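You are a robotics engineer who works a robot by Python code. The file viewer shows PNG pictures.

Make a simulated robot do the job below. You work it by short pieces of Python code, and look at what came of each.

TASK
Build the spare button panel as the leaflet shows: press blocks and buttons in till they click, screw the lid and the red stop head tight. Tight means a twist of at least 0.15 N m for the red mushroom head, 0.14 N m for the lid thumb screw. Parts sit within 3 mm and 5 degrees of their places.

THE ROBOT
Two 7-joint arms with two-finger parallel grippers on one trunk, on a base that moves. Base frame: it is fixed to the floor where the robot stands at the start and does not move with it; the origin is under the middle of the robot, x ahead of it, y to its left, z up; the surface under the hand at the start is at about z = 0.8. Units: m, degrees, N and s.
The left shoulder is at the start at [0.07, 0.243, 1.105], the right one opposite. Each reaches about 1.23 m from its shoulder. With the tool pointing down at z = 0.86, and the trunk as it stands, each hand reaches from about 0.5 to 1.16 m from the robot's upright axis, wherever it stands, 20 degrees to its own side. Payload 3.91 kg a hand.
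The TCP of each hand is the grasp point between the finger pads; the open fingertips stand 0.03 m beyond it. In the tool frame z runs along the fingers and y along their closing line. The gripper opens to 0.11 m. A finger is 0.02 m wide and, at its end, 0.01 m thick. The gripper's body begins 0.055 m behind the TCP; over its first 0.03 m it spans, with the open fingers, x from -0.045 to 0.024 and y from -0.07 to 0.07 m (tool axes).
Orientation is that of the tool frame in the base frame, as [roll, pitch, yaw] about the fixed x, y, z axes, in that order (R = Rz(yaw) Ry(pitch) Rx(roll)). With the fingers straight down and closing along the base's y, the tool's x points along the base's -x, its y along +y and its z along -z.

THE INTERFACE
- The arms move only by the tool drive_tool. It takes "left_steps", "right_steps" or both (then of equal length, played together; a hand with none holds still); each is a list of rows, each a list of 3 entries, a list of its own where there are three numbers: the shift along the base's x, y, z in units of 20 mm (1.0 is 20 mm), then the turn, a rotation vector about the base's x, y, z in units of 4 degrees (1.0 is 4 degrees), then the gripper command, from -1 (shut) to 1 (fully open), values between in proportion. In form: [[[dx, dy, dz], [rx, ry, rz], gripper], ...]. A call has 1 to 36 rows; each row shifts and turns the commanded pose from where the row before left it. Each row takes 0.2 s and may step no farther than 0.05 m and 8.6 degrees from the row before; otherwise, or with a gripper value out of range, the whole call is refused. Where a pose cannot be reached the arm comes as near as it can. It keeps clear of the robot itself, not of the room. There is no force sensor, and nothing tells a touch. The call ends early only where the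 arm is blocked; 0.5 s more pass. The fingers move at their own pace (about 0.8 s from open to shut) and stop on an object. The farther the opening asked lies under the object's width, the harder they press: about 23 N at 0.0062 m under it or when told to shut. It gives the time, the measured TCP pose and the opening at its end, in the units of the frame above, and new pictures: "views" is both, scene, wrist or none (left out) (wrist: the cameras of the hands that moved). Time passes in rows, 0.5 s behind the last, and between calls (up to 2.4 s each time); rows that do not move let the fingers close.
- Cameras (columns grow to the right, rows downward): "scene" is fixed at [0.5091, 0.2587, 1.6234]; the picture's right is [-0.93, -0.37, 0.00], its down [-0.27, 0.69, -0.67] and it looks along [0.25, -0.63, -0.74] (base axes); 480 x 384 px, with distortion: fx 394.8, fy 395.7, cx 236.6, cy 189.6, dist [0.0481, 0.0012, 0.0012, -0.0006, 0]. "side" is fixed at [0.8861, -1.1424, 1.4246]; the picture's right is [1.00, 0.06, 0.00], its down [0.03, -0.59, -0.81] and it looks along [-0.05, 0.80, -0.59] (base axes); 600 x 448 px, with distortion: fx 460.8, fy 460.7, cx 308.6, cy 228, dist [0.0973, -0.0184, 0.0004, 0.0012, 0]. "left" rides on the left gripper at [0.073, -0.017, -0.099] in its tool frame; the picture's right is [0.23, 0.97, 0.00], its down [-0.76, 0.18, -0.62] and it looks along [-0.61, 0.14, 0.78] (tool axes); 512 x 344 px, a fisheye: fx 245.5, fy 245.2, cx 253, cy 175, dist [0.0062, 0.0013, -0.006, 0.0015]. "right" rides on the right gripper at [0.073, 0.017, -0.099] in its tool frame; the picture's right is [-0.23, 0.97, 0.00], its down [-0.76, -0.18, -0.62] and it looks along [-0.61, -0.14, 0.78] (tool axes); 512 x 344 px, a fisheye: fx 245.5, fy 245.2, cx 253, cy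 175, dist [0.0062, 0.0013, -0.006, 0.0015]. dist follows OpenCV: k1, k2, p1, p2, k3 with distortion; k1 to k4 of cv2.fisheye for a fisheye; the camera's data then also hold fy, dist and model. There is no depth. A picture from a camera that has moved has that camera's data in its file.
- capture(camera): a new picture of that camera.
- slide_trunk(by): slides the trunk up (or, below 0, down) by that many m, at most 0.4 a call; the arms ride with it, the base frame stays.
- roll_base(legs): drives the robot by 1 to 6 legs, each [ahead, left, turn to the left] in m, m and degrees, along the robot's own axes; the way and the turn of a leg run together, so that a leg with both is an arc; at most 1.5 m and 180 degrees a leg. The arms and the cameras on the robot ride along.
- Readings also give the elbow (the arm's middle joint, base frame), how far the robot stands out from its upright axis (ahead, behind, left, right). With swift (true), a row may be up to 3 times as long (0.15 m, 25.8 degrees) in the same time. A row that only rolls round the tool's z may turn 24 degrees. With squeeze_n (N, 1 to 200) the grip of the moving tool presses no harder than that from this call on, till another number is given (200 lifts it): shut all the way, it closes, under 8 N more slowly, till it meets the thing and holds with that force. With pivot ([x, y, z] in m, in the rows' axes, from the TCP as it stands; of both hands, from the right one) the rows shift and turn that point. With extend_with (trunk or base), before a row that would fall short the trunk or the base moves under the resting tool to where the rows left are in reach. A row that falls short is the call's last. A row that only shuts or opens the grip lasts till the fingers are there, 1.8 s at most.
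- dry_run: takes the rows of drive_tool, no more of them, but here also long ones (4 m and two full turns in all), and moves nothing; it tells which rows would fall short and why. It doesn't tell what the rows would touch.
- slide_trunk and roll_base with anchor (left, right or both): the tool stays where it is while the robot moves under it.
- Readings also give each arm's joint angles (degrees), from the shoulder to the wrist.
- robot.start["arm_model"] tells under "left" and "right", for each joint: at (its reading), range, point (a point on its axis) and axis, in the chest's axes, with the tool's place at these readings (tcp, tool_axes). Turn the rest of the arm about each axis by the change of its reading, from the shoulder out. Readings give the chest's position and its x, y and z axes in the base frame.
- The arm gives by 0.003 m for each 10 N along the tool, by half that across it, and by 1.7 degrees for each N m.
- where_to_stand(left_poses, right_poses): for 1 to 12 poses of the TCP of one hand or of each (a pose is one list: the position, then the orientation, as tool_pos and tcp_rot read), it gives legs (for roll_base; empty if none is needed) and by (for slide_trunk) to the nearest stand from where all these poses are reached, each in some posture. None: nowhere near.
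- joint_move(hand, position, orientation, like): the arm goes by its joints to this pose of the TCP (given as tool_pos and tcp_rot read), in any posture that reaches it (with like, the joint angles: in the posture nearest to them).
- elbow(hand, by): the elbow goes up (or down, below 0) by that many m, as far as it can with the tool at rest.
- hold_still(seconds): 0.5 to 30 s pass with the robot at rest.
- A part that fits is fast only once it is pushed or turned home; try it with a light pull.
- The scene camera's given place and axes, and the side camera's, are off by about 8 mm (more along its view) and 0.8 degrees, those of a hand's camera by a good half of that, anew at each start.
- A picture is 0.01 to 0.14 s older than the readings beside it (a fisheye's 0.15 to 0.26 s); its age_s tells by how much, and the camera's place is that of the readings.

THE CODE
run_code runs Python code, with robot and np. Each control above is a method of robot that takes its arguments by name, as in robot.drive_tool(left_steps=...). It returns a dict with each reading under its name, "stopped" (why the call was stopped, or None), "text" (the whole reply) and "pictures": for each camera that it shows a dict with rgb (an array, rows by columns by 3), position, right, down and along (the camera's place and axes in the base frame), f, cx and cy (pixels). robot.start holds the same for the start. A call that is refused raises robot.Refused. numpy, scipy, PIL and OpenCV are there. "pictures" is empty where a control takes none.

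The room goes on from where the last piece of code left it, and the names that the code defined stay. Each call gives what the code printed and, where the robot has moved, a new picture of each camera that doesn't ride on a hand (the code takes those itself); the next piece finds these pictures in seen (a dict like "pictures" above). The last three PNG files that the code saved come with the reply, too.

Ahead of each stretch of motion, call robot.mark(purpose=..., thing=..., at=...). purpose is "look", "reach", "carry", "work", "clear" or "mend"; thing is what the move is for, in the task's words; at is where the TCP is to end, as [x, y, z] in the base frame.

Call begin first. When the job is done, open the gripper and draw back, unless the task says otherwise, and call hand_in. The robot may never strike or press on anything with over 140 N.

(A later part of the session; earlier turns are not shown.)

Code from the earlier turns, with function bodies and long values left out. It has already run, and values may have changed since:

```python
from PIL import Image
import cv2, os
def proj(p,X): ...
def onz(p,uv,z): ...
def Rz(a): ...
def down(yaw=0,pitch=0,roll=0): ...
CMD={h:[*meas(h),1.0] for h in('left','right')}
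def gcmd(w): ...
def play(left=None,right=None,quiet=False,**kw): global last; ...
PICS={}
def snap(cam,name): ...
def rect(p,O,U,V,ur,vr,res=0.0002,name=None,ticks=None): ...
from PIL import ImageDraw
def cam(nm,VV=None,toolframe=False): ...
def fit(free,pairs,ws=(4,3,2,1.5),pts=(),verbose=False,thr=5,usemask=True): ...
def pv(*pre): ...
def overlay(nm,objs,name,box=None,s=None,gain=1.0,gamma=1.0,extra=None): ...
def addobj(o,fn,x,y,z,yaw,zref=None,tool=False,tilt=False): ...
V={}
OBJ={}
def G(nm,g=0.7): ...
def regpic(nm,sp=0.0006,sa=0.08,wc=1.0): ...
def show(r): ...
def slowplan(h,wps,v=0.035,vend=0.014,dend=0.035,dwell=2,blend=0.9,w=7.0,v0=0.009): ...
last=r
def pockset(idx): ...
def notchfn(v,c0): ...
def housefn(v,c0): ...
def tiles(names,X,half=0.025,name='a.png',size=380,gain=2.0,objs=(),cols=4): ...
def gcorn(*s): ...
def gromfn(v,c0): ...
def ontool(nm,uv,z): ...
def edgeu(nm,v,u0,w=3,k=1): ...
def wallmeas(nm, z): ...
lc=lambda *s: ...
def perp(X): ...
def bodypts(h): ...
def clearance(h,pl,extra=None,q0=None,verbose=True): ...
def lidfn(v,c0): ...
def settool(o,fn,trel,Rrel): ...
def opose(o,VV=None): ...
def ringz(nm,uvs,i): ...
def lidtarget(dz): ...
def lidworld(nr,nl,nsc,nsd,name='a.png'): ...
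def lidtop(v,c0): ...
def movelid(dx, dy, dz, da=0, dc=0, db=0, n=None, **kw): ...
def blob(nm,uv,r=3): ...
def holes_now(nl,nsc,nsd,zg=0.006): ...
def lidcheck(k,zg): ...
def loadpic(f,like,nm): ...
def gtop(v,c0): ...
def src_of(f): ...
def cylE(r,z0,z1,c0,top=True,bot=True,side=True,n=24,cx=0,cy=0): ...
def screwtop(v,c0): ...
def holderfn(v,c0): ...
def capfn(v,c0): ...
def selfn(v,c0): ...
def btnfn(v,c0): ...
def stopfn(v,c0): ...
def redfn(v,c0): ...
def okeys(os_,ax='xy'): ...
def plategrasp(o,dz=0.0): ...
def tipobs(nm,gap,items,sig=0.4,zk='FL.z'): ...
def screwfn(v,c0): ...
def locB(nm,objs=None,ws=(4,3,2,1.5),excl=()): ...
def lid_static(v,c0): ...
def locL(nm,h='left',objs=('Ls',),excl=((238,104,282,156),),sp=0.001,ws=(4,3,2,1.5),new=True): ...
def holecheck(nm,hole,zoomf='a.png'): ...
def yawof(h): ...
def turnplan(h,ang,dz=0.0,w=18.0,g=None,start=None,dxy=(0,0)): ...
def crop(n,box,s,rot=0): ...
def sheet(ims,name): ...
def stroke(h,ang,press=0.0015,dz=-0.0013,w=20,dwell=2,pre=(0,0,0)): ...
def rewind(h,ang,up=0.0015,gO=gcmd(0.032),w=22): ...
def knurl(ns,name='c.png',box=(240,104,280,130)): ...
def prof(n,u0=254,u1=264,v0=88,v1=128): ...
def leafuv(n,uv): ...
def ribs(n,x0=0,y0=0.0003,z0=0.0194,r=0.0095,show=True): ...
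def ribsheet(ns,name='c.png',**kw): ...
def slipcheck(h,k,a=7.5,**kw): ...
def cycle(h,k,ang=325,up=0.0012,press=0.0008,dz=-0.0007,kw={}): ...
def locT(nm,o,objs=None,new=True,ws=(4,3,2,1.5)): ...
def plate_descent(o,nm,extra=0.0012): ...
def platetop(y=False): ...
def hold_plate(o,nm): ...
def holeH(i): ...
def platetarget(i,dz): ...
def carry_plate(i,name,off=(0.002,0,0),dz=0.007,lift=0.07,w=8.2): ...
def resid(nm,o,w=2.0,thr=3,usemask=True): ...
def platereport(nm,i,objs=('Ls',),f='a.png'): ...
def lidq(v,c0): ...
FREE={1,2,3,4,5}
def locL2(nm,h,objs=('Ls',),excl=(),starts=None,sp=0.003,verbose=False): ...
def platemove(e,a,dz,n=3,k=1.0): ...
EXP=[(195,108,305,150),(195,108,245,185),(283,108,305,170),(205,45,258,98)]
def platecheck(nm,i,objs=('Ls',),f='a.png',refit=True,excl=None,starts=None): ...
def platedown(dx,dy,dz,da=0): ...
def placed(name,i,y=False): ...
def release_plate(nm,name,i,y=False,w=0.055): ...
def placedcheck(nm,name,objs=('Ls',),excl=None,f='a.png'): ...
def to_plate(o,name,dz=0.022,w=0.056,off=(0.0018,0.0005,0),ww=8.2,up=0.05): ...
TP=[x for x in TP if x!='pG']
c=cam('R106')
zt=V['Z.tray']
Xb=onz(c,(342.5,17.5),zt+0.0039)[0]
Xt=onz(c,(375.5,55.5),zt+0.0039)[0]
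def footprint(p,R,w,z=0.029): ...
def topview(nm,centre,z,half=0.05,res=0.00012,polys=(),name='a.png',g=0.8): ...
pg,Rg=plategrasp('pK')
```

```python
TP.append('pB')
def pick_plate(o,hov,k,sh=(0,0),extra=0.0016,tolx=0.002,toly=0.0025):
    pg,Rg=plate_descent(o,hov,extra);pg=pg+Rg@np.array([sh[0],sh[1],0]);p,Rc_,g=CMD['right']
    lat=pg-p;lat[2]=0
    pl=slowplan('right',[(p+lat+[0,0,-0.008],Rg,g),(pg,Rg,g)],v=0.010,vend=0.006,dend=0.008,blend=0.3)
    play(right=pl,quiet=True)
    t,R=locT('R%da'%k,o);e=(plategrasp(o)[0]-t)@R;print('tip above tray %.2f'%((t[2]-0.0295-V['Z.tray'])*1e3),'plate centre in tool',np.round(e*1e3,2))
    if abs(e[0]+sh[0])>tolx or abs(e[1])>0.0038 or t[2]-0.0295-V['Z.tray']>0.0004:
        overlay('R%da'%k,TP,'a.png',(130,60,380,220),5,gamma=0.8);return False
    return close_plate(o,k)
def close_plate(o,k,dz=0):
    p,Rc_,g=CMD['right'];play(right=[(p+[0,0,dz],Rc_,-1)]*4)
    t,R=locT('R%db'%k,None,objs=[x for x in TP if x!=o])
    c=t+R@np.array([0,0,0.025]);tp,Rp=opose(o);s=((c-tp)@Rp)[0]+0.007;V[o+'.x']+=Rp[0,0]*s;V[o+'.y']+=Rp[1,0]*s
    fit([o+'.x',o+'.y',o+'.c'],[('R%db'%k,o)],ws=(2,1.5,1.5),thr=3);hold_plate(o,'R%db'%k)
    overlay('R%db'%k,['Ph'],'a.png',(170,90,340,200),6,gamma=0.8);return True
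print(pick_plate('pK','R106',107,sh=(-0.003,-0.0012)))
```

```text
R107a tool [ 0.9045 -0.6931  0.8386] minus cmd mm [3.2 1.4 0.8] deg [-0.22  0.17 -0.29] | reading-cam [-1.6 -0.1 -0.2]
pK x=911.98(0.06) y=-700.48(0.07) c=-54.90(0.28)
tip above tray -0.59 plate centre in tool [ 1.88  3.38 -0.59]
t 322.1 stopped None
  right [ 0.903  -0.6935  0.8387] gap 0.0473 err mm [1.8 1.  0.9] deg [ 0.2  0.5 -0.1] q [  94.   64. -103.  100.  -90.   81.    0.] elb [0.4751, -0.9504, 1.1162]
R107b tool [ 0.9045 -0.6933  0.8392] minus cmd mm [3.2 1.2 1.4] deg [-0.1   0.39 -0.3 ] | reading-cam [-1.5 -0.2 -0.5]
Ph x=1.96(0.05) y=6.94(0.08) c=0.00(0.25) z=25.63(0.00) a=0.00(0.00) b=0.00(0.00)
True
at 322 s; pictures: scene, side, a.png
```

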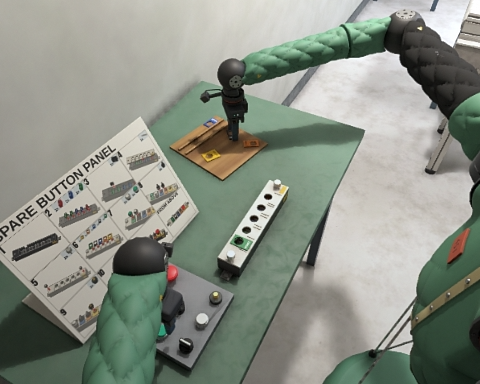

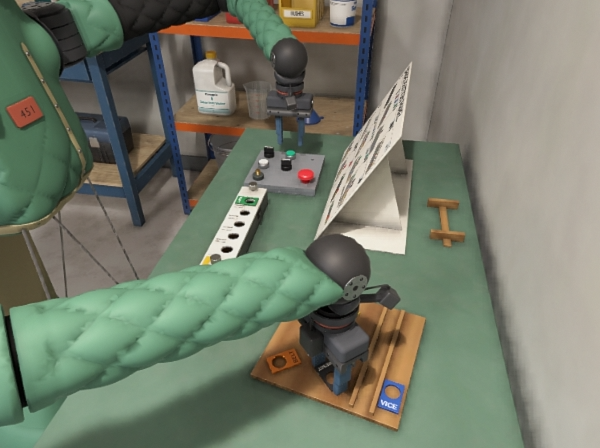

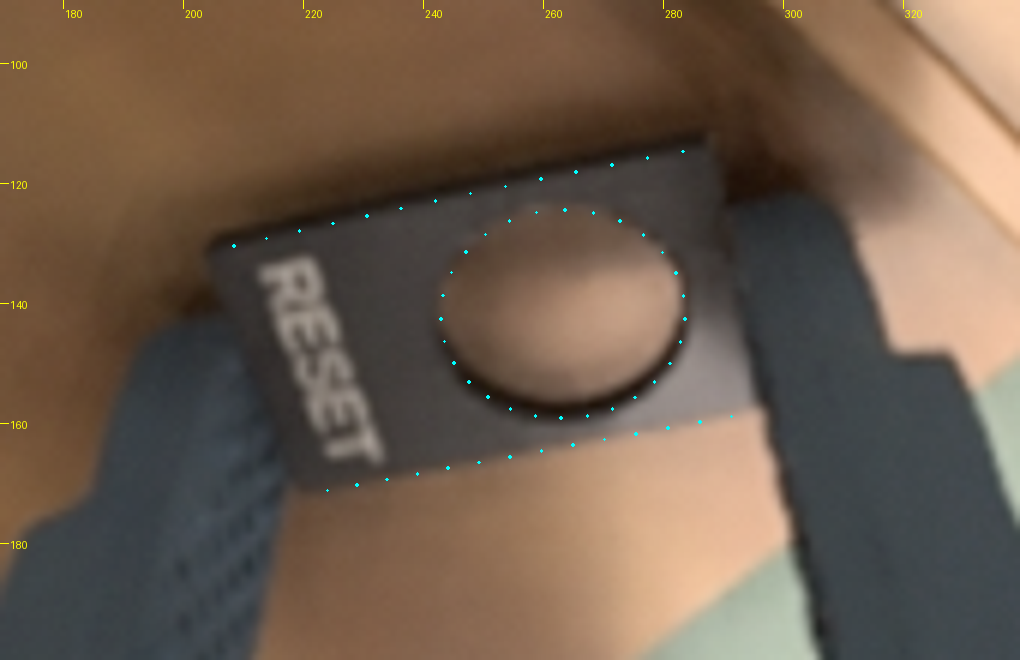

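```python
def plateexcl(i):
    c=cam('Rtmp');return None
def exclfor(nm):
    regpic(nm);c=cam(nm,toolframe=True);tl,Rl=opose('Ph');w=V['PLd.wy']
    U=proj(c,tl+np.array([[x,y,z] for x in(-0.031,0.017) for y in(-0.015,0.015) for z in(0,-0.004)])@Rl.T)
    E=[(int(U[:,0].min())-3,int(U[:,1].min())-3,int(U[:,0].max())+3,int(U[:,1].max())+3)]
    return E
def platecheck(nm,i,objs=('Ls',),f='a.png',refit=True,starts=None):
    snap('right',nm);regpic(nm)
    if refit:
        PICS[nm]['excl']=[];fit(['Ph.x','Ph.y','Ph.c'],[(nm,'Ph')],ws=(2,1.5),usemask=False,thr=3);pv('Ph')
    locL2(nm,'right',objs=objs,excl=exclfor(nm),starts=starts or [(0,dy,dz) for dy in(-0.002,0,0.002) for dz in(-0.001,0.0015)]);return platereport(nm,i,objs,f)
V['qG.y']=0.0838;V['Ls.z']+=0.0005
pl=carry_plate(2,'black legend plate',off=(0.0022,0.0008,0),dz=0.005);play(right=pl)
e,a=platecheck('R108',2,objs=('Ls','qG'))
```

```text
21
min hand-leaflet 0.095 hand-wall 0.188 forearm axis-leaflet 0.245 lowest 0.816 elbow z 1.121 ikerr 0.0000 [  96.   41. -100.  129.  -90.   82.    3.]
t 327.2 stopped None
  right [ 0.7065 -0.3194  0.8786] gap 0.0473 err mm [ 3.9 -0.9 -0.7] deg [-0.2 -0.3 -0.2] q [  97.   41. -101.  129.  -91.   82.    4.] elb [0.6366, -0.8141, 1.1452]
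Ph x=1.94(0.05) y=6.79(0.09) c=0.29(0.30) z=25.63(0.00) a=0.00(0.00) b=0.00(0.00)
[(85, 162, [705.2, -317.7, 879.2]), (85, 161, [705.2, -317.8, 879.2]), (85, 162, [705.2, -317.8, 879.2])]
R108 tool [ 0.7052 -0.3177  0.8792] minus cmd mm [ 2.6  0.8 -0.1] deg [-0.25 -0.24 -0.16] | reading-cam [ 1.3 -1.7 -0.6]
plate minus place, mm [0.41 0.1  4.96] deg [ 0.16 -0.41  0.13]
at 327 s; pictures: scene, side, a.png
```

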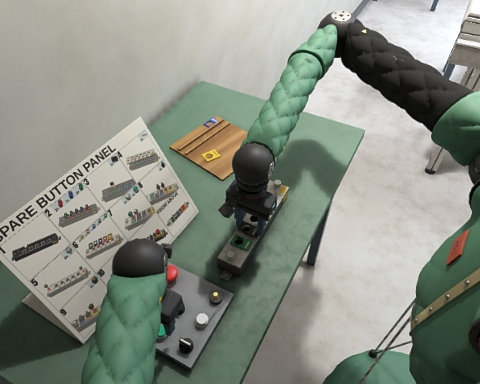

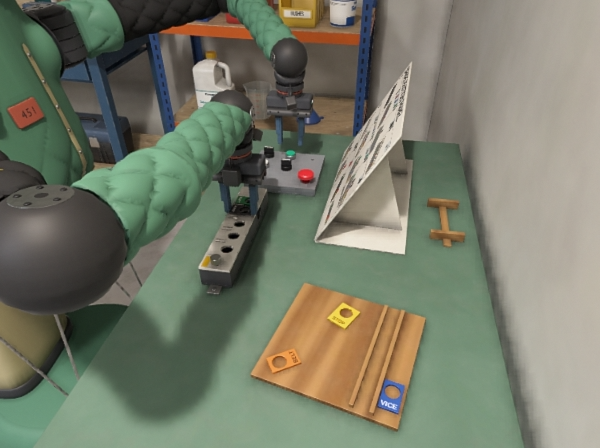

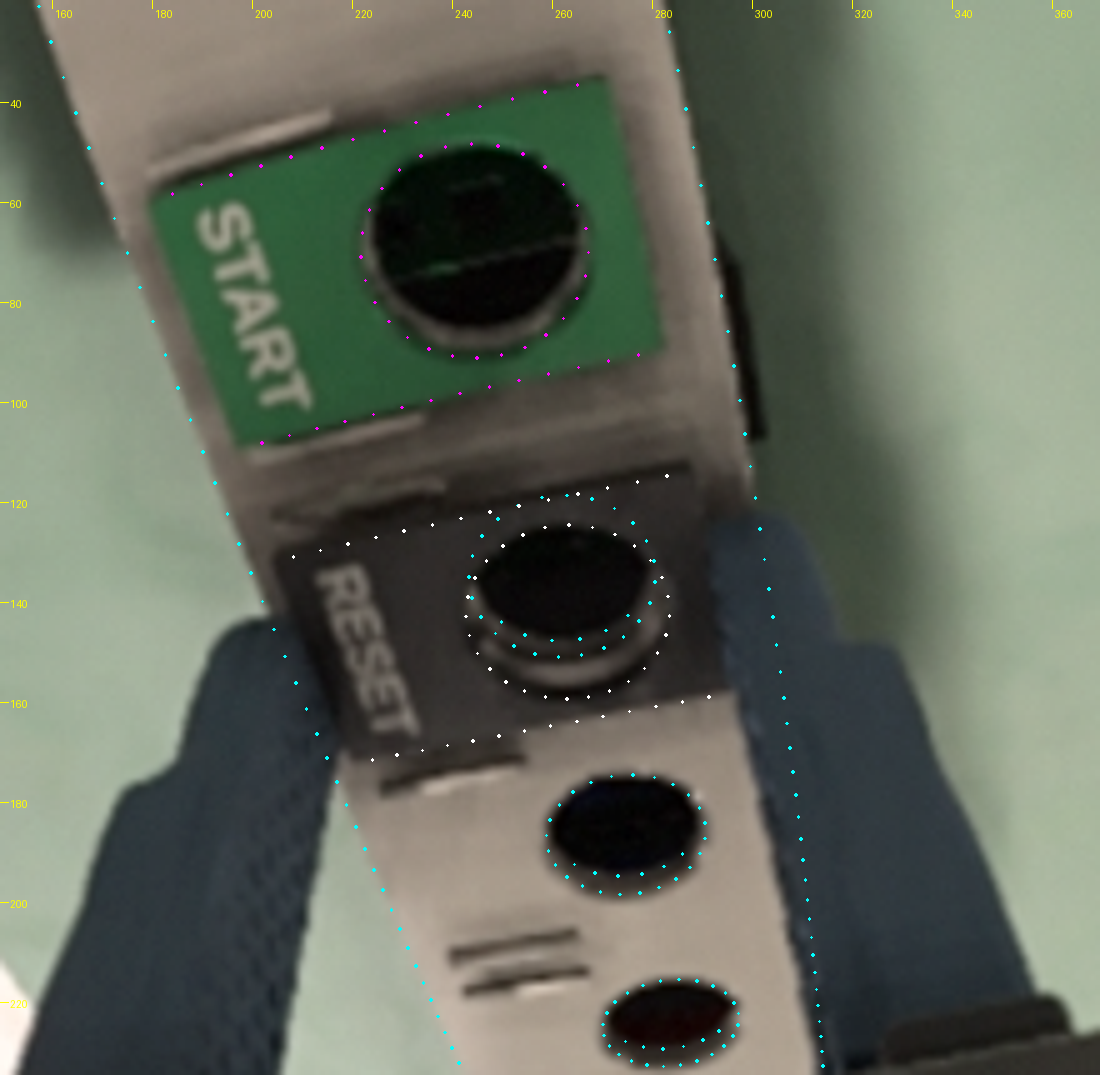

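```python
platedown(-0.0002,0,-0.0056)
e,a=platecheck('R109',2,objs=('Ls','qG'),starts=[(0,0,0),(0,0.0015,0),(0,-0.0015,0)])
```

```text
t 328.5 stopped None
  right [ 0.7056 -0.3179  0.875 ] gap 0.0473 err mm [3.2 0.6 1.3] deg [-0.3 -0.2 -0.2] q [  96.   41. -101.  129.  -91.   82.    4.] elb [0.6373, -0.808, 1.1432]
Ph x=1.97(0.05) y=6.75(0.08) c=0.51(0.25) z=25.63(0.00) a=0.00(0.00) b=0.00(0.00)
[(96, 159, [704.8, -317.6, 875.2]), (96, 159, [704.8, -317.6, 875.2]), (79, 159, [704.7, -318.2, 874.9])]
R109 tool [ 0.7048 -0.3176  0.8752] minus cmd mm [2.4 0.9 1.6] deg [-0.41 -0.16 -0.13] | reading-cam [ 0.8 -0.3 -0.2]
plate minus place, mm [-0.03  0.11  1.02] deg [-0.01 -0.35  0.38]
at 329 s; pictures: scene, side, a.png
```

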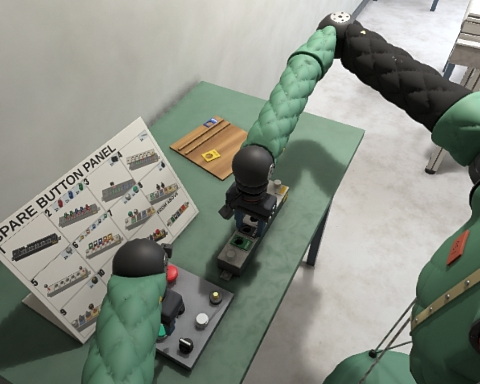

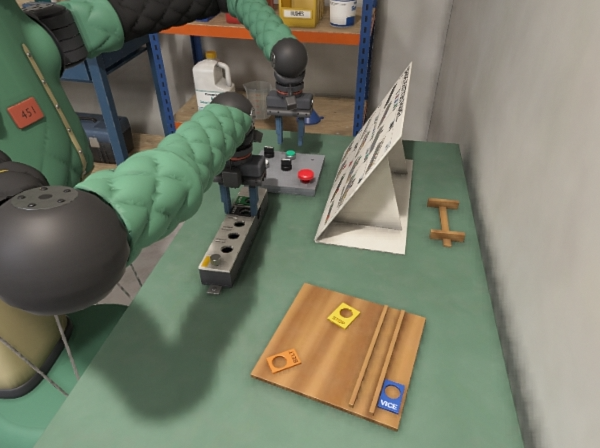

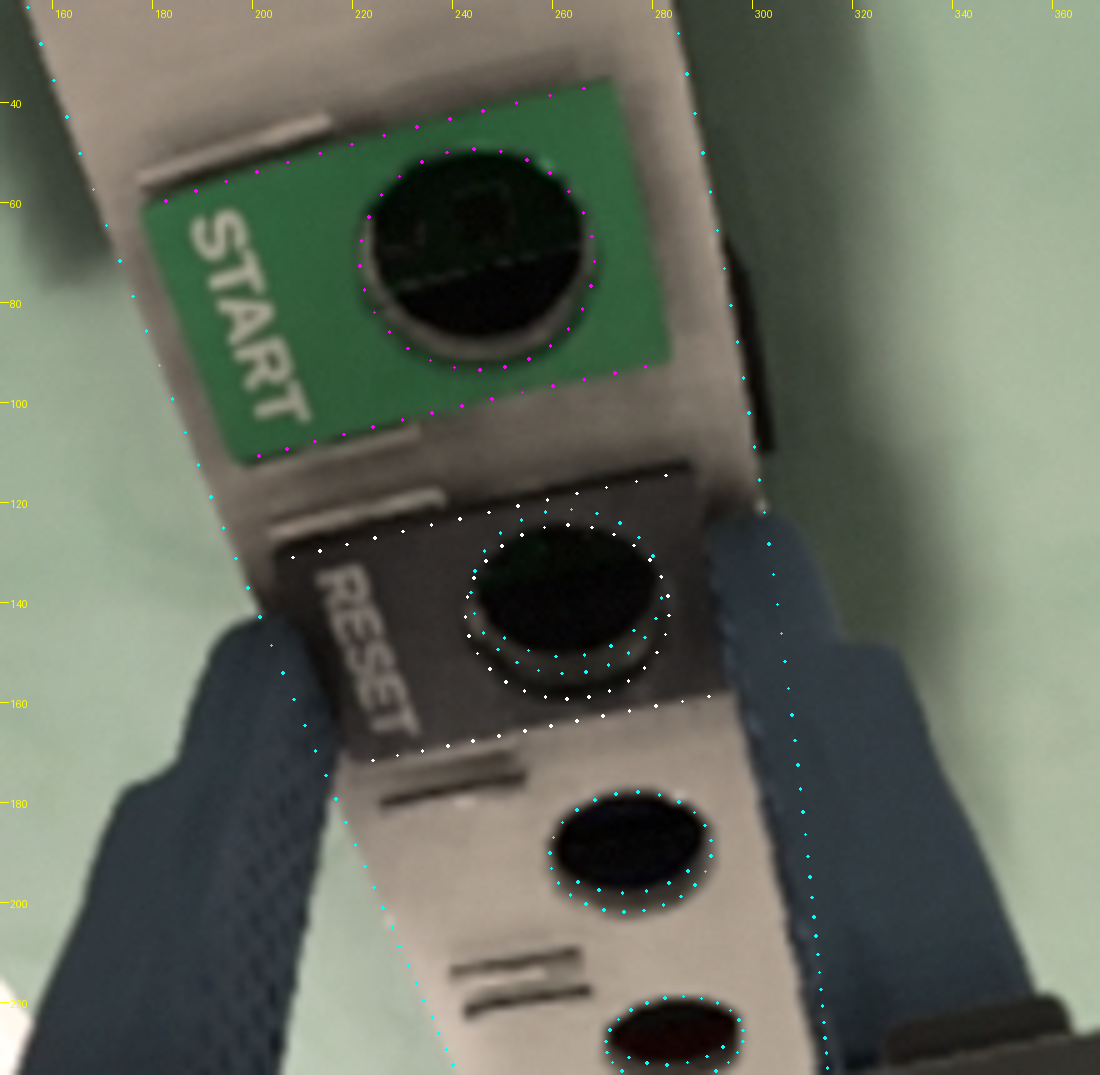

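```python
def placedcheck(nm,name,objs=('Ls',),f='a.png'):
    locL2(nm,'right',objs=objs,excl=exclfor(nm),starts=[(0,0,0),(0,0.0015,0),(0,-0.0015,0)])
    PICS[nm]['excl']=[];V[name+'.z']=V['PLd.t']+0.0008;fit([name+'.x',name+'.y',name+'.c'],[(nm,name)],ws=(2,1.5),usemask=False,thr=3);pv(name);V[name+'.z']=V['PLd.t']
    overlay(nm,list(objs)+[name],f,(170,90,340,200),6,gamma=0.85)
release_plate('R110','qK',2);placedcheck('R110','qK',('Ls','qG'))
TP=[x for x in TP if x not in('pK','rail1','rail2')]
if abs(V['qK.x']-0.006)<0.0007 and abs(V['qK.y']-0.042)<0.0007:
    play(right=to_plate('pB','blue legend plate',off=(0.003,0,0)))
    t,R=locT('R111','pB');print('plate centre in tool',np.round((plategrasp('pB')[0]-t)@R*1e3,2))
    overlay('R111',TP,'b.png',(60,0,460,240),3.6,gamma=0.8)
    pg,Rg=plategrasp('pB');topview('R111',pg,zt+0.004,polys=footprint(pg,Rg,0.056),name='c.png',res=0.00016)
```

```text
[(96, 162, [705.2, -317.9, 874.5]), (96, 162, [705.2, -317.9, 874.5]), (80, 160, [705.0, -319.0, 874.0])]
R110 tool [ 0.7052 -0.3179  0.8745] minus cmd mm [2.8 0.6 0.3] deg [-0.39  0.05 -0.07] | reading-cam [0.9 0.8 1.3]
qK x=5.29(0.09) y=42.04(0.05) c=0.31(0.24) z=4.66(0.00)
at 330 s; pictures: scene, side, a.png
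```

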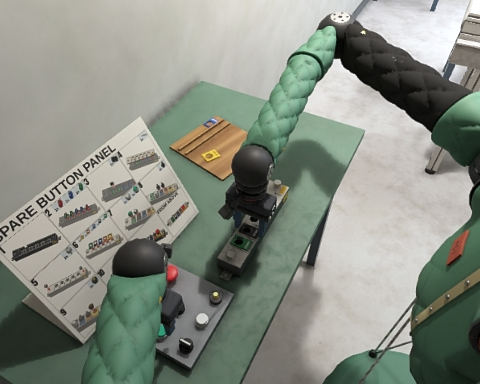

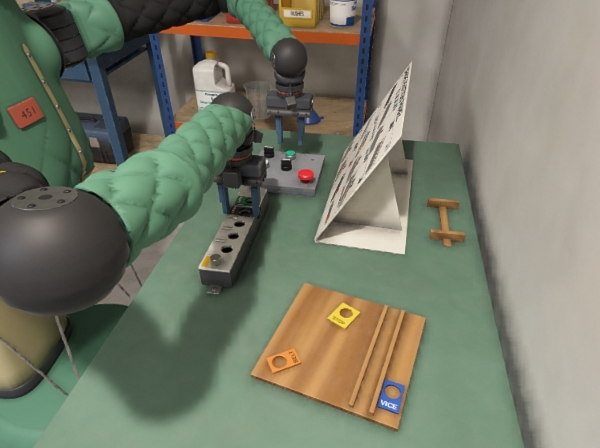

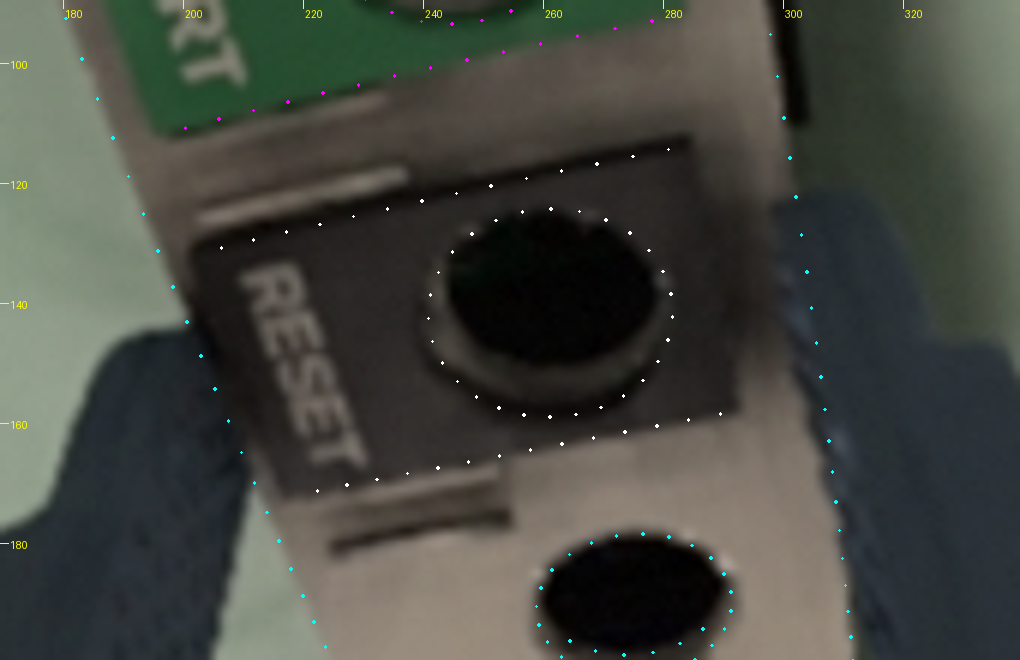

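```python
play(right=to_plate('pB','blue legend plate',off=(0.003,0,0)))
t,R=locT('R111','pB');print('plate centre in tool',np.round((plategrasp('pB')[0]-t)@R*1e3,2))
overlay('R111',TP,'b.png',(60,0,460,240),3.6,gamma=0.8)
pg,Rg=plategrasp('pB');topview('R111',pg,zt+0.004,polys=footprint(pg,Rg,0.056),name='c.png',res=0.00016)
```

```text
20
min hand-leaflet 0.080 hand-wall 0.143 forearm axis-leaflet 0.219 lowest 0.831 elbow z 1.120 ikerr 0.0000 [  94.   57. -100.   85.  -87.   83. -135.]
t 334.5 stopped None
  right [ 0.9956 -0.721   0.861 ] gap 0.0558 err mm [ 3.2  1.1 -0.2] deg [ 0.1  0.1 -0. ] q [  94.   57. -101.   85.  -87.   83. -135.] elb [0.5267, -0.9152, 1.1201]
R111 tool [ 0.9942 -0.7232  0.8618] minus cmd mm [ 1.8 -1.1  0.6] deg [ 0.15  0.01 -0.16] | reading-cam [ 1.4  2.2 -0.8]
pB x=997.71(0.07) y=-715.55(0.07) c=71.41(0.32)
plate centre in tool [-0.9   1.3  22.58]
at 335 s; pictures: scene, side, b.png, c.png
```

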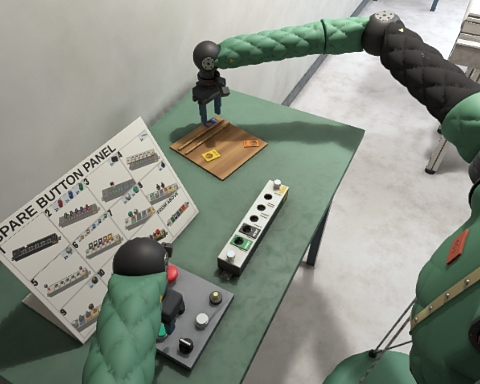

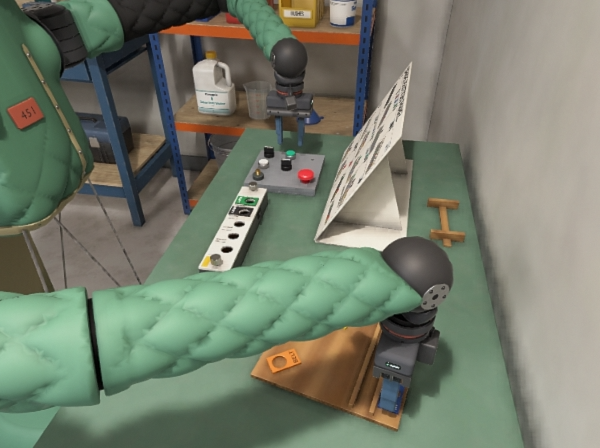

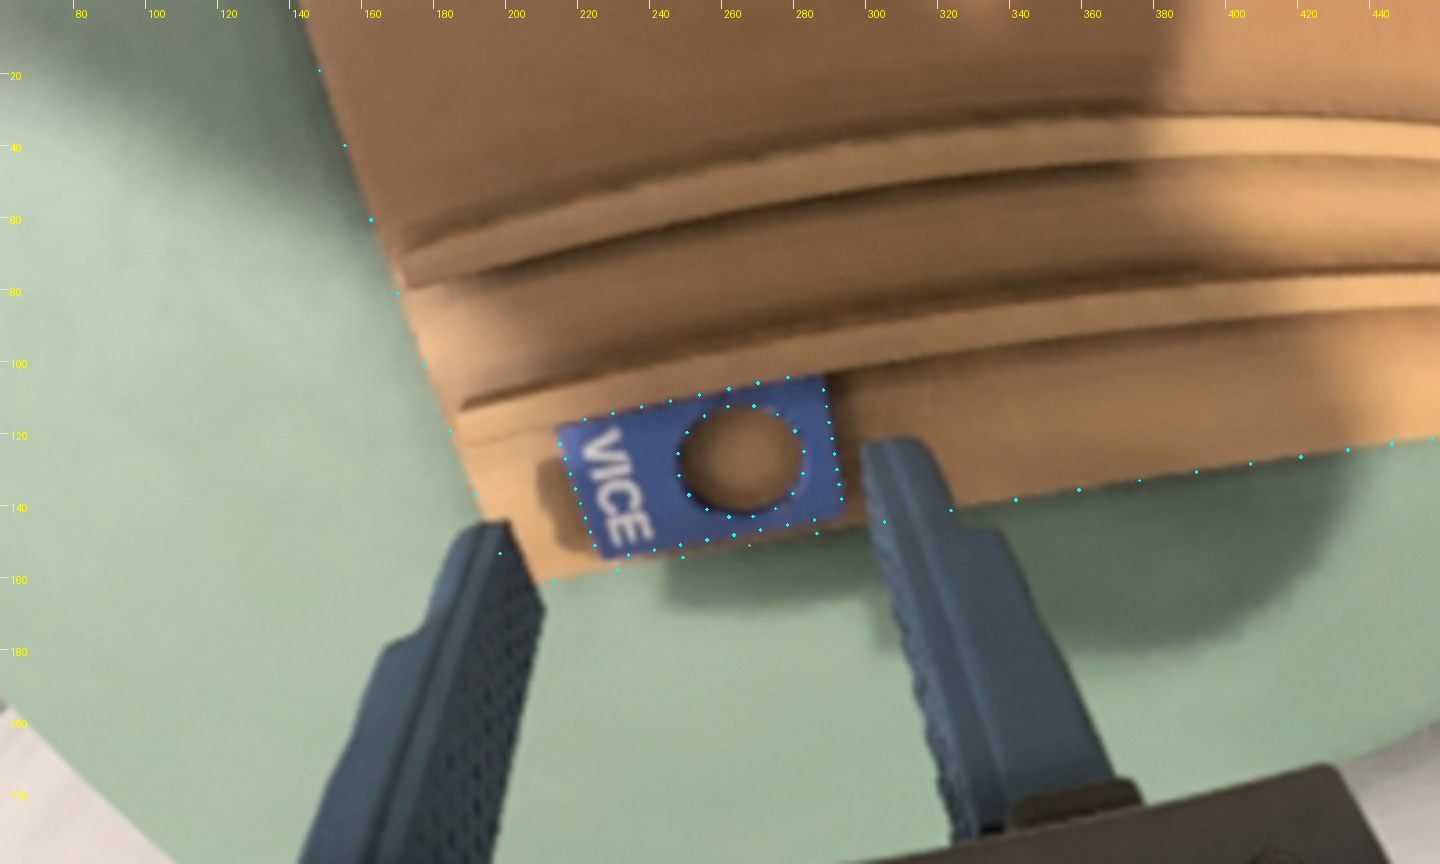

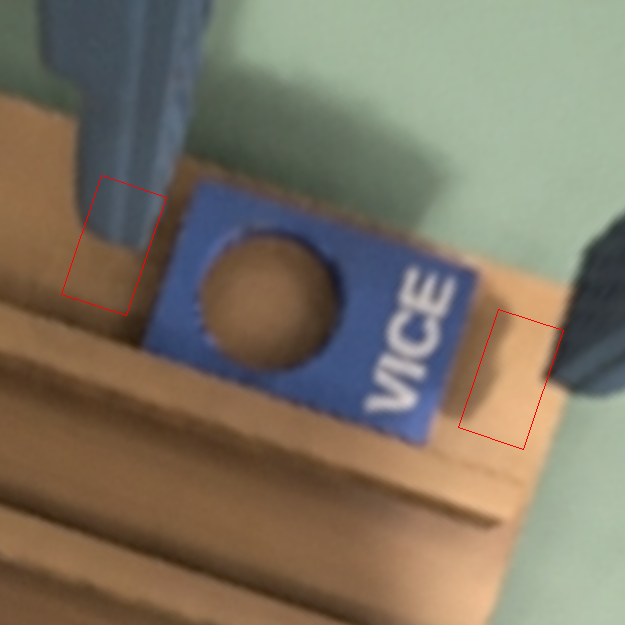

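```python
ok=pick_plate('pB','R111',112,sh=(-0.0005,0),extra=0.002,tolx=0.0025);print(ok)
if ok and abs(last['right_opening' if 'right_opening' in last else [k for k in last if 'right' in k and ('gap' in k or 'open' in k)][0]]-0.0473)<0.001:
    os.replace('a.png','b.png')
    pl=carry_plate(3,'blue legend plate',off=(0.0023,0.0008,0),dz=0.005);play(right=pl)
    e,a=platecheck('R113',3,objs=('Ls','qG','qK'))
```

```text
R112a tool [ 0.9951 -0.721   0.8387] minus cmd mm [1.  0.3 2.1] deg [ 0.22 -0.04 -0.17] | reading-cam [ 0.7  0.6 -0. ]
pB x=997.81(0.07) y=-715.56(0.07) c=71.48(0.29)
tip above tray -0.46 plate centre in tool [-0.86 -1.02 -0.46]
t 337.0 stopped None
  right [ 0.9959 -0.7203  0.8389] gap 0.0468 err mm [1.8 0.9 2.3] deg [0.  0.1 0. ] q [  93.   57. -101.   85.  -88.   81. -134.] elb [0.5322, -0.9086, 1.1098]
R112b tool [ 0.9958 -0.7209  0.8386] minus cmd mm [1.7 0.3 2. ] deg [ 0.08  0.04 -0.03] | reading-cam [0.1 0.6 0.3]
Ph x=-0.79(0.05) y=6.57(0.08) c=0.00(0.25) z=25.09(0.00) a=0.00(0.00) b=0.00(0.00)
True
22
min hand-leaflet 0.100 hand-wall 0.141 forearm axis-leaflet 0.234 lowest 0.816 elbow z 1.114 ikerr 0.0000 [  97.   46. -101.  131.  -90.   82.    1.]
t 342.4 stopped None
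  right [ 0.7007 -0.3584  0.8787] gap 0.0468 err mm [ 2.2 -0.7  0. ] deg [-0.3  0.1  0.2] q [  97.   46. -101.  131.  -91.   82.    1.] elb [0.6021, -0.8471, 1.1436]
Ph x=-0.77(0.05) y=6.83(0.08) c=-0.20(0.25) z=25.09(0.00) a=0.00(0.00) b=0.00(0.00)
[(77, 183, [701.1, -357.1, 878.1]), (76, 182, [701.1, -357.7, 877.9]), (74, 186, [701.2, -356.8, 879.0])]
R113 tool [ 0.7011 -0.3571  0.8781] minus cmd mm [ 2.6  0.5 -0.6] deg [-0.36  0.13  0.39] | reading-cam [-0.4 -1.3  0.6]
plate minus place, mm [ 0.51 -0.35  4.37] deg [-0.43  0.16  0.19]
at 342 s; pictures: scene, side, b.png, a.png
```

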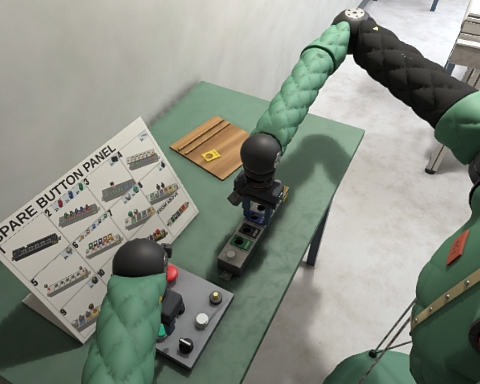

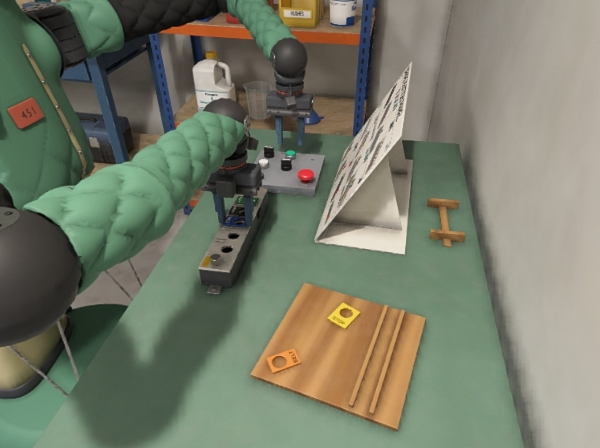

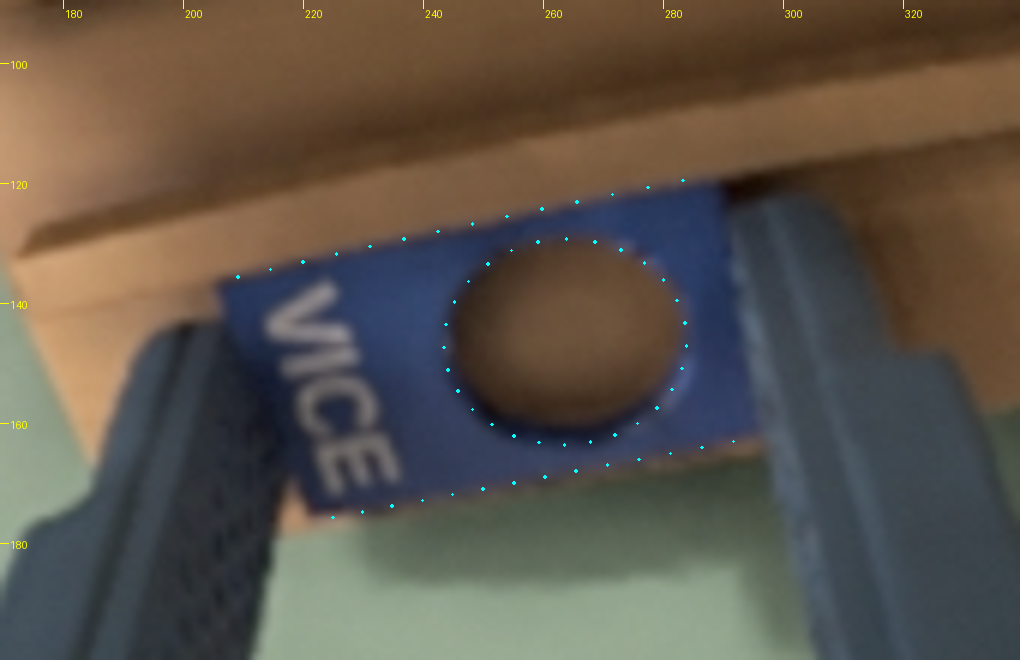

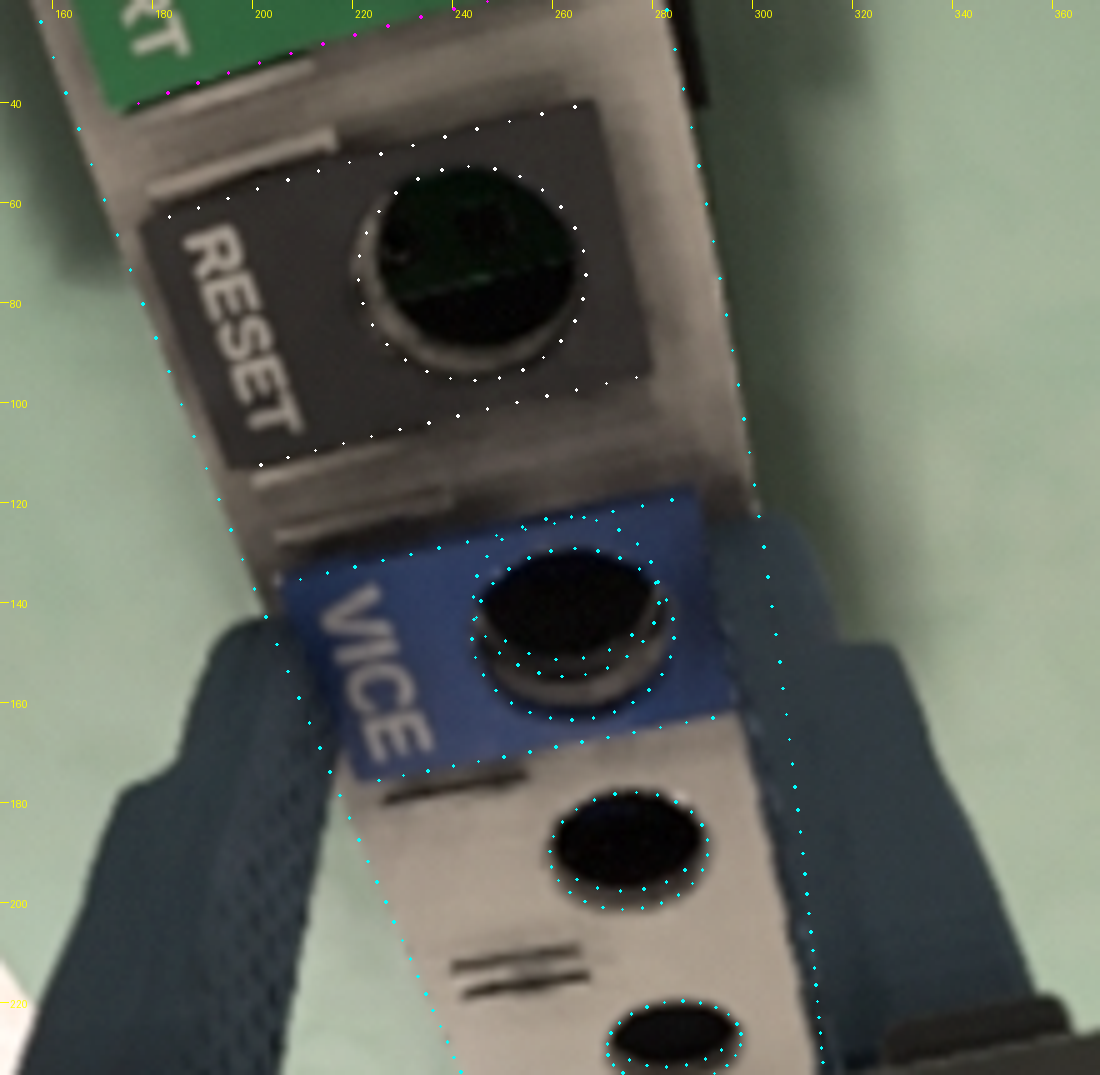

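```python
def set_plate(k,i,name,e,objs,y=False):
    platedown(-e[0]*0.6,-e[1]*0.7,-(e[2]-0.0007+0.0008))
    e,a=platecheck('R%da'%k,i,objs=objs,starts=[(0,0,0),(0,0.0015,0),(0,-0.0015,0)],f='b.png')
    if abs(e[0])<0.0006 and abs(e[1])<0.0006 and e[2]<0.0014:
        release_plate('R%db'%k,name,i,y);placedcheck('R%db'%k,name,objs);return True
    return e
print(set_plate(114,3,'qB',e,('Ls','qG','qK')))
```

```text
t 343.7 stopped None
  right [ 0.7004 -0.3558  0.8752] gap 0.0468 err mm [2.1 1.6 1. ] deg [ 0.1 -0.   0.2] q [  97.   46. -101.  131.  -91.   82.    1.] elb [0.6058, -0.8461, 1.1412]
Ph x=-0.68(0.05) y=6.54(0.08) c=-0.42(0.23) z=25.09(0.00) a=0.00(0.00) b=0.00(0.00)
[(77, 180, [700.9, -356.8, 876.0]), (76, 178, [700.8, -357.5, 875.6]), (73, 182, [701.1, -356.2, 876.4])]
R114a tool [ 0.7009 -0.3568  0.876 ] minus cmd mm [2.6 0.6 1.8] deg [-0.22  0.06  0.34] | reading-cam [-0.5  1.  -0.8]
plate minus place, mm [-0.01  0.07  2.3 ] deg [-0.29  0.1  -0.08]
[-0.      0.0001  0.0023]
at 344 s; pictures: scene, side, b.png
```

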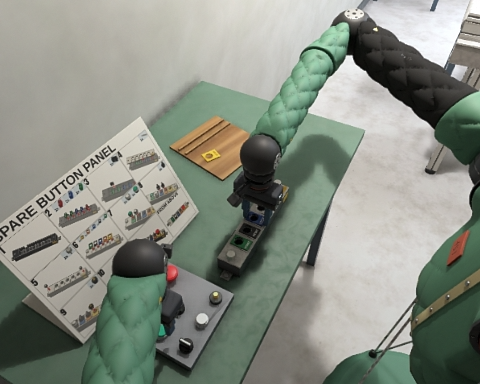

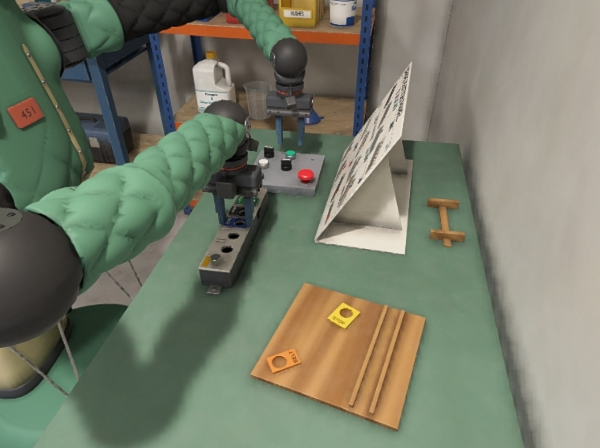

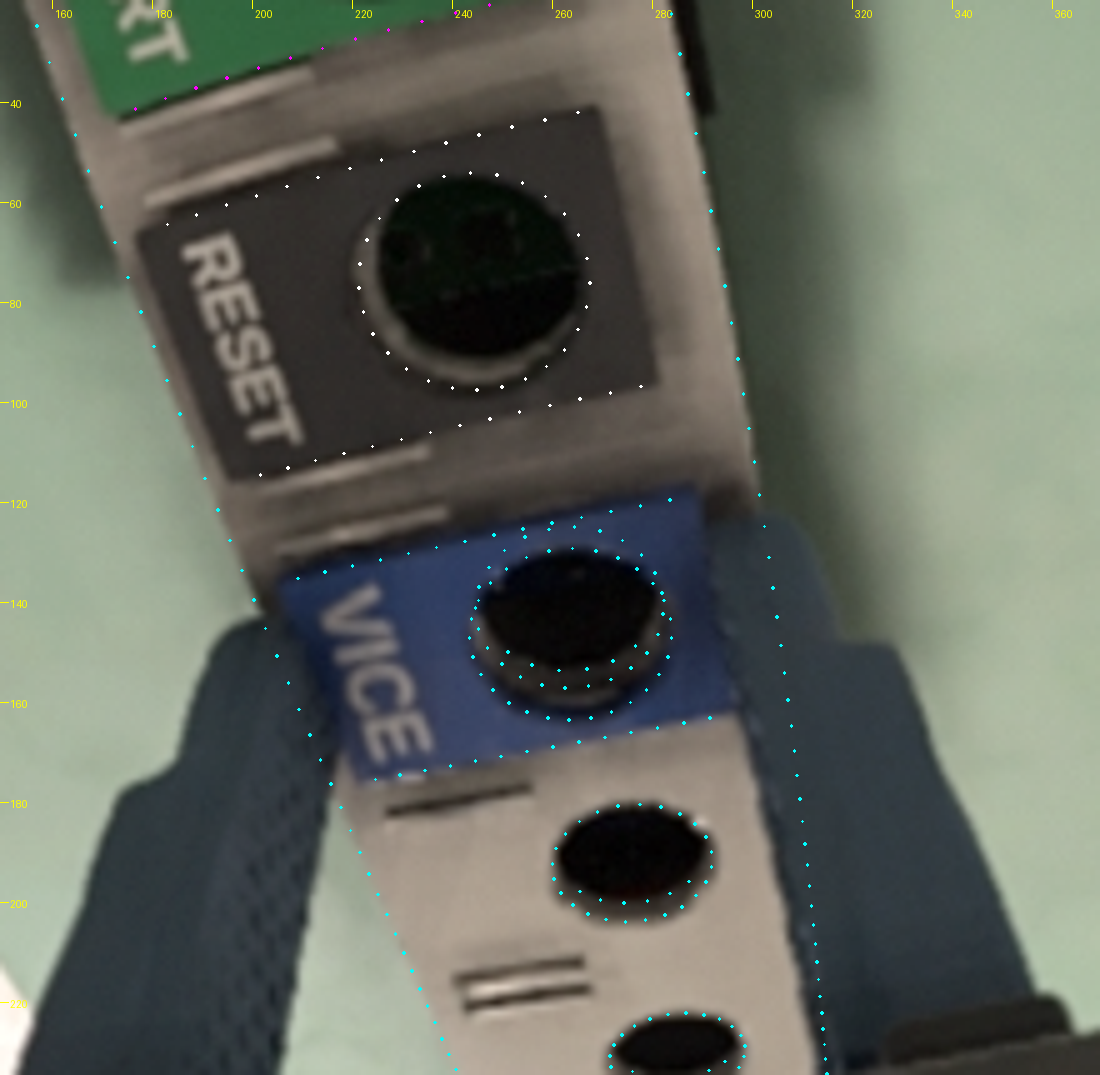

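```python
for nm in('R104','R109','R113','R114a'):
    FREE={'R104':{1,2,3,4,5},'R109':{2,3,4,5}}.get(nm,{3,4,5})
    ex=PICS[nm]['excl'] if PICS[nm].get('excl') else exclfor(nm)
    if nm=='R104': ex=EXP
    t,R=locL2(nm,'right',objs=('Ls',),excl=ex,starts=[(0,dy,dz) for dy in(-0.001,0.001) for dz in(-0.001,0.001)])
    i={'R104':1,'R109':2}.get(nm,3);c,RS=holeH(i);print(nm,'hole in tool',np.round((c-t)@R*1e3,2))
    PICS[nm]['excl']=[]
    for q in {'R109':['qG'],'R113':['qK'],'R114a':['qK']}.get(nm,[]):
        fit([q+'.x',q+'.y',q+'.c'],[(nm,q)],ws=(2,1.5),thr=3);pv(q)
FREE={3,4,5}
sheet([crop(n,(195,105,305,195),5.6) for n in('R104','R109','R114a')],'a.png')
snap('side','sd114');snap('scene','sc114');tiles(['sd114','sc114'],holeH(3)[0],half=0.04,size=500,gain=1.3,name='b.png')
```

```text
[(83, 115, [709.7, -273.1, 874.8]), (83, 115, [709.7, -273.1, 874.8]), (83, 115, [709.7, -273.1, 874.8])]
R104 tool [ 0.7097 -0.2731  0.8748] minus cmd mm [ 1.9 -0.1  2.4] deg [-0.02  0.    0.38] | reading-cam [ 0.5  1.  -0.5]
R104 hole in tool [-1.06  6.86 30.05]
[(72, 106, [704.8, -317.9, 875.1]), (72, 106, [704.8, -317.9, 875.1]), (72, 106, [704.8, -317.9, 875.1])]
R109 tool [ 0.7048 -0.3179  0.8751] minus cmd mm [2.4 0.5 1.4] deg [-0.34 -0.15 -0.16] | reading-cam [ 0.8  0.  -0.1]
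R109 hole in tool [ 2.22  6.78 30.33]
qG x=6.22(0.07) y=83.44(0.04) c=-0.53(0.21) z=3.86(0.00)
[(63, 104, [701.1, -357.8, 877.8]), (63, 104, [701.1, -357.7, 877.8]), (42, 86, [700.7, -357.1, 882.6])]
R113 tool [ 0.7011 -0.3578  0.8778] minus cmd mm [ 2.6 -0.1 -0.9] deg [-0.29  0.17  0.32] | reading-cam [-0.4 -0.6  0.9]
R113 hole in tool [ 0.21  6.31 33.02]
qK x=5.36(0.10) y=42.23(0.06) c=1.05(0.30) z=3.86(0.00)
[(59, 101, [700.8, -357.6, 875.6]), (59, 101, [700.8, -357.6, 875.5]), (59, 101, [700.8, -357.6, 875.5])]
R114a tool [ 0.7008 -0.3576  0.8756] minus cmd mm [ 2.6 -0.2  1.3] deg [-0.14  0.08  0.26] | reading-cam [-0.4  1.8 -0.4]
R114a hole in tool [-0.04  6.58 30.8 ]
qK x=5.59(0.09) y=41.97(0.05) c=0.36(0.23) z=3.86(0.00)
at 344 s; pictures: a.png, b.png
```

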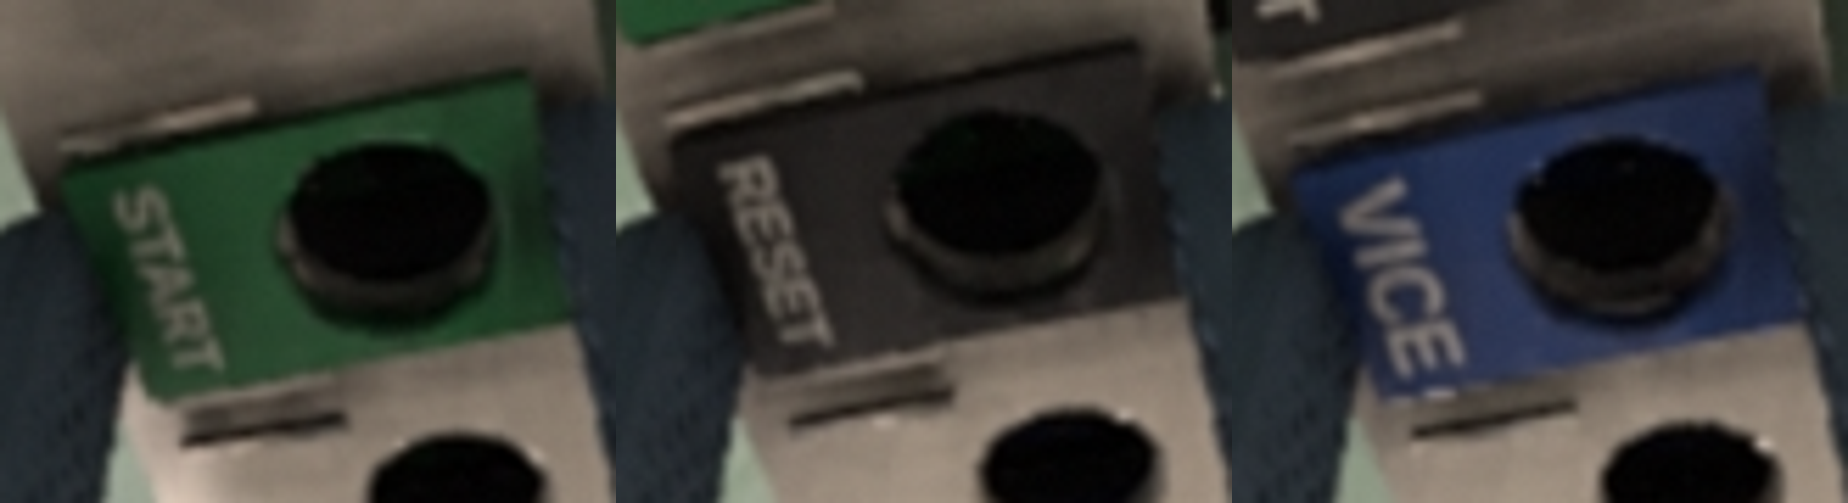

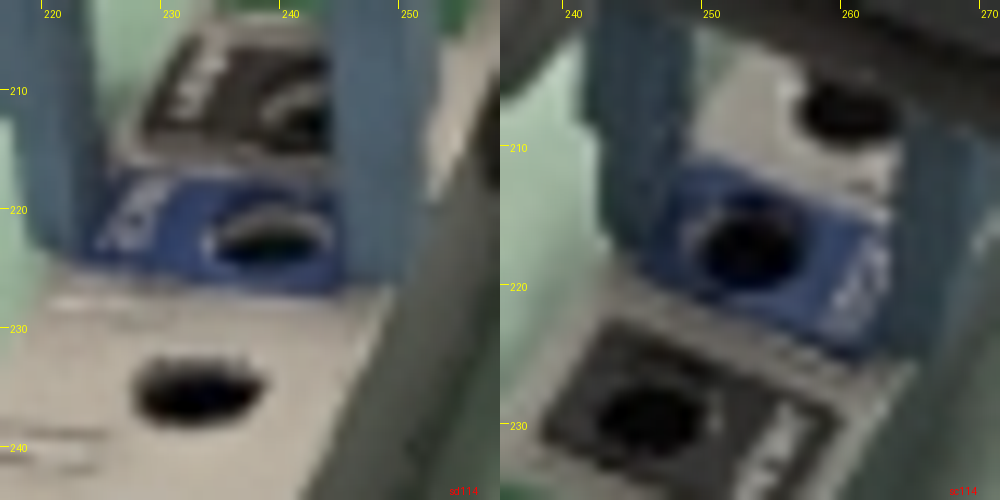

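```python
V['qG.x'],V['qG.y'],V['qG.c']=0.0061,0.0836,-0.2;V['qK.x'],V['qK.y'],V['qK.c']=0.0053,0.0421,0.5
p,Rc_,g=CMD['right'];d=opose('Ls')[1]@np.array([0.0001,0.0005,-0.001]);play(right=[(p+d,Rc_,g)]*2,quiet=True)
release_plate('R114b','qB',3);placedcheck('R114b','qB',('Ls',))
```

```text
[(67, 102, [701.1, -357.5, 874.2]), (67, 102, [701.1, -357.5, 874.2]), (67, 102, [701.1, -357.5, 874.2])]
R114b tool [ 0.7011 -0.3575  0.8742] minus cmd mm [ 2.7 -0.6  0.5] deg [-0.03  0.13  0.29] | reading-cam [-0.7  1.5  0.9]
qB x=6.50(0.08) y=-0.44(0.05) c=-0.08(0.24) z=4.66(0.00)
at 345 s; pictures: scene, side, a.png
```

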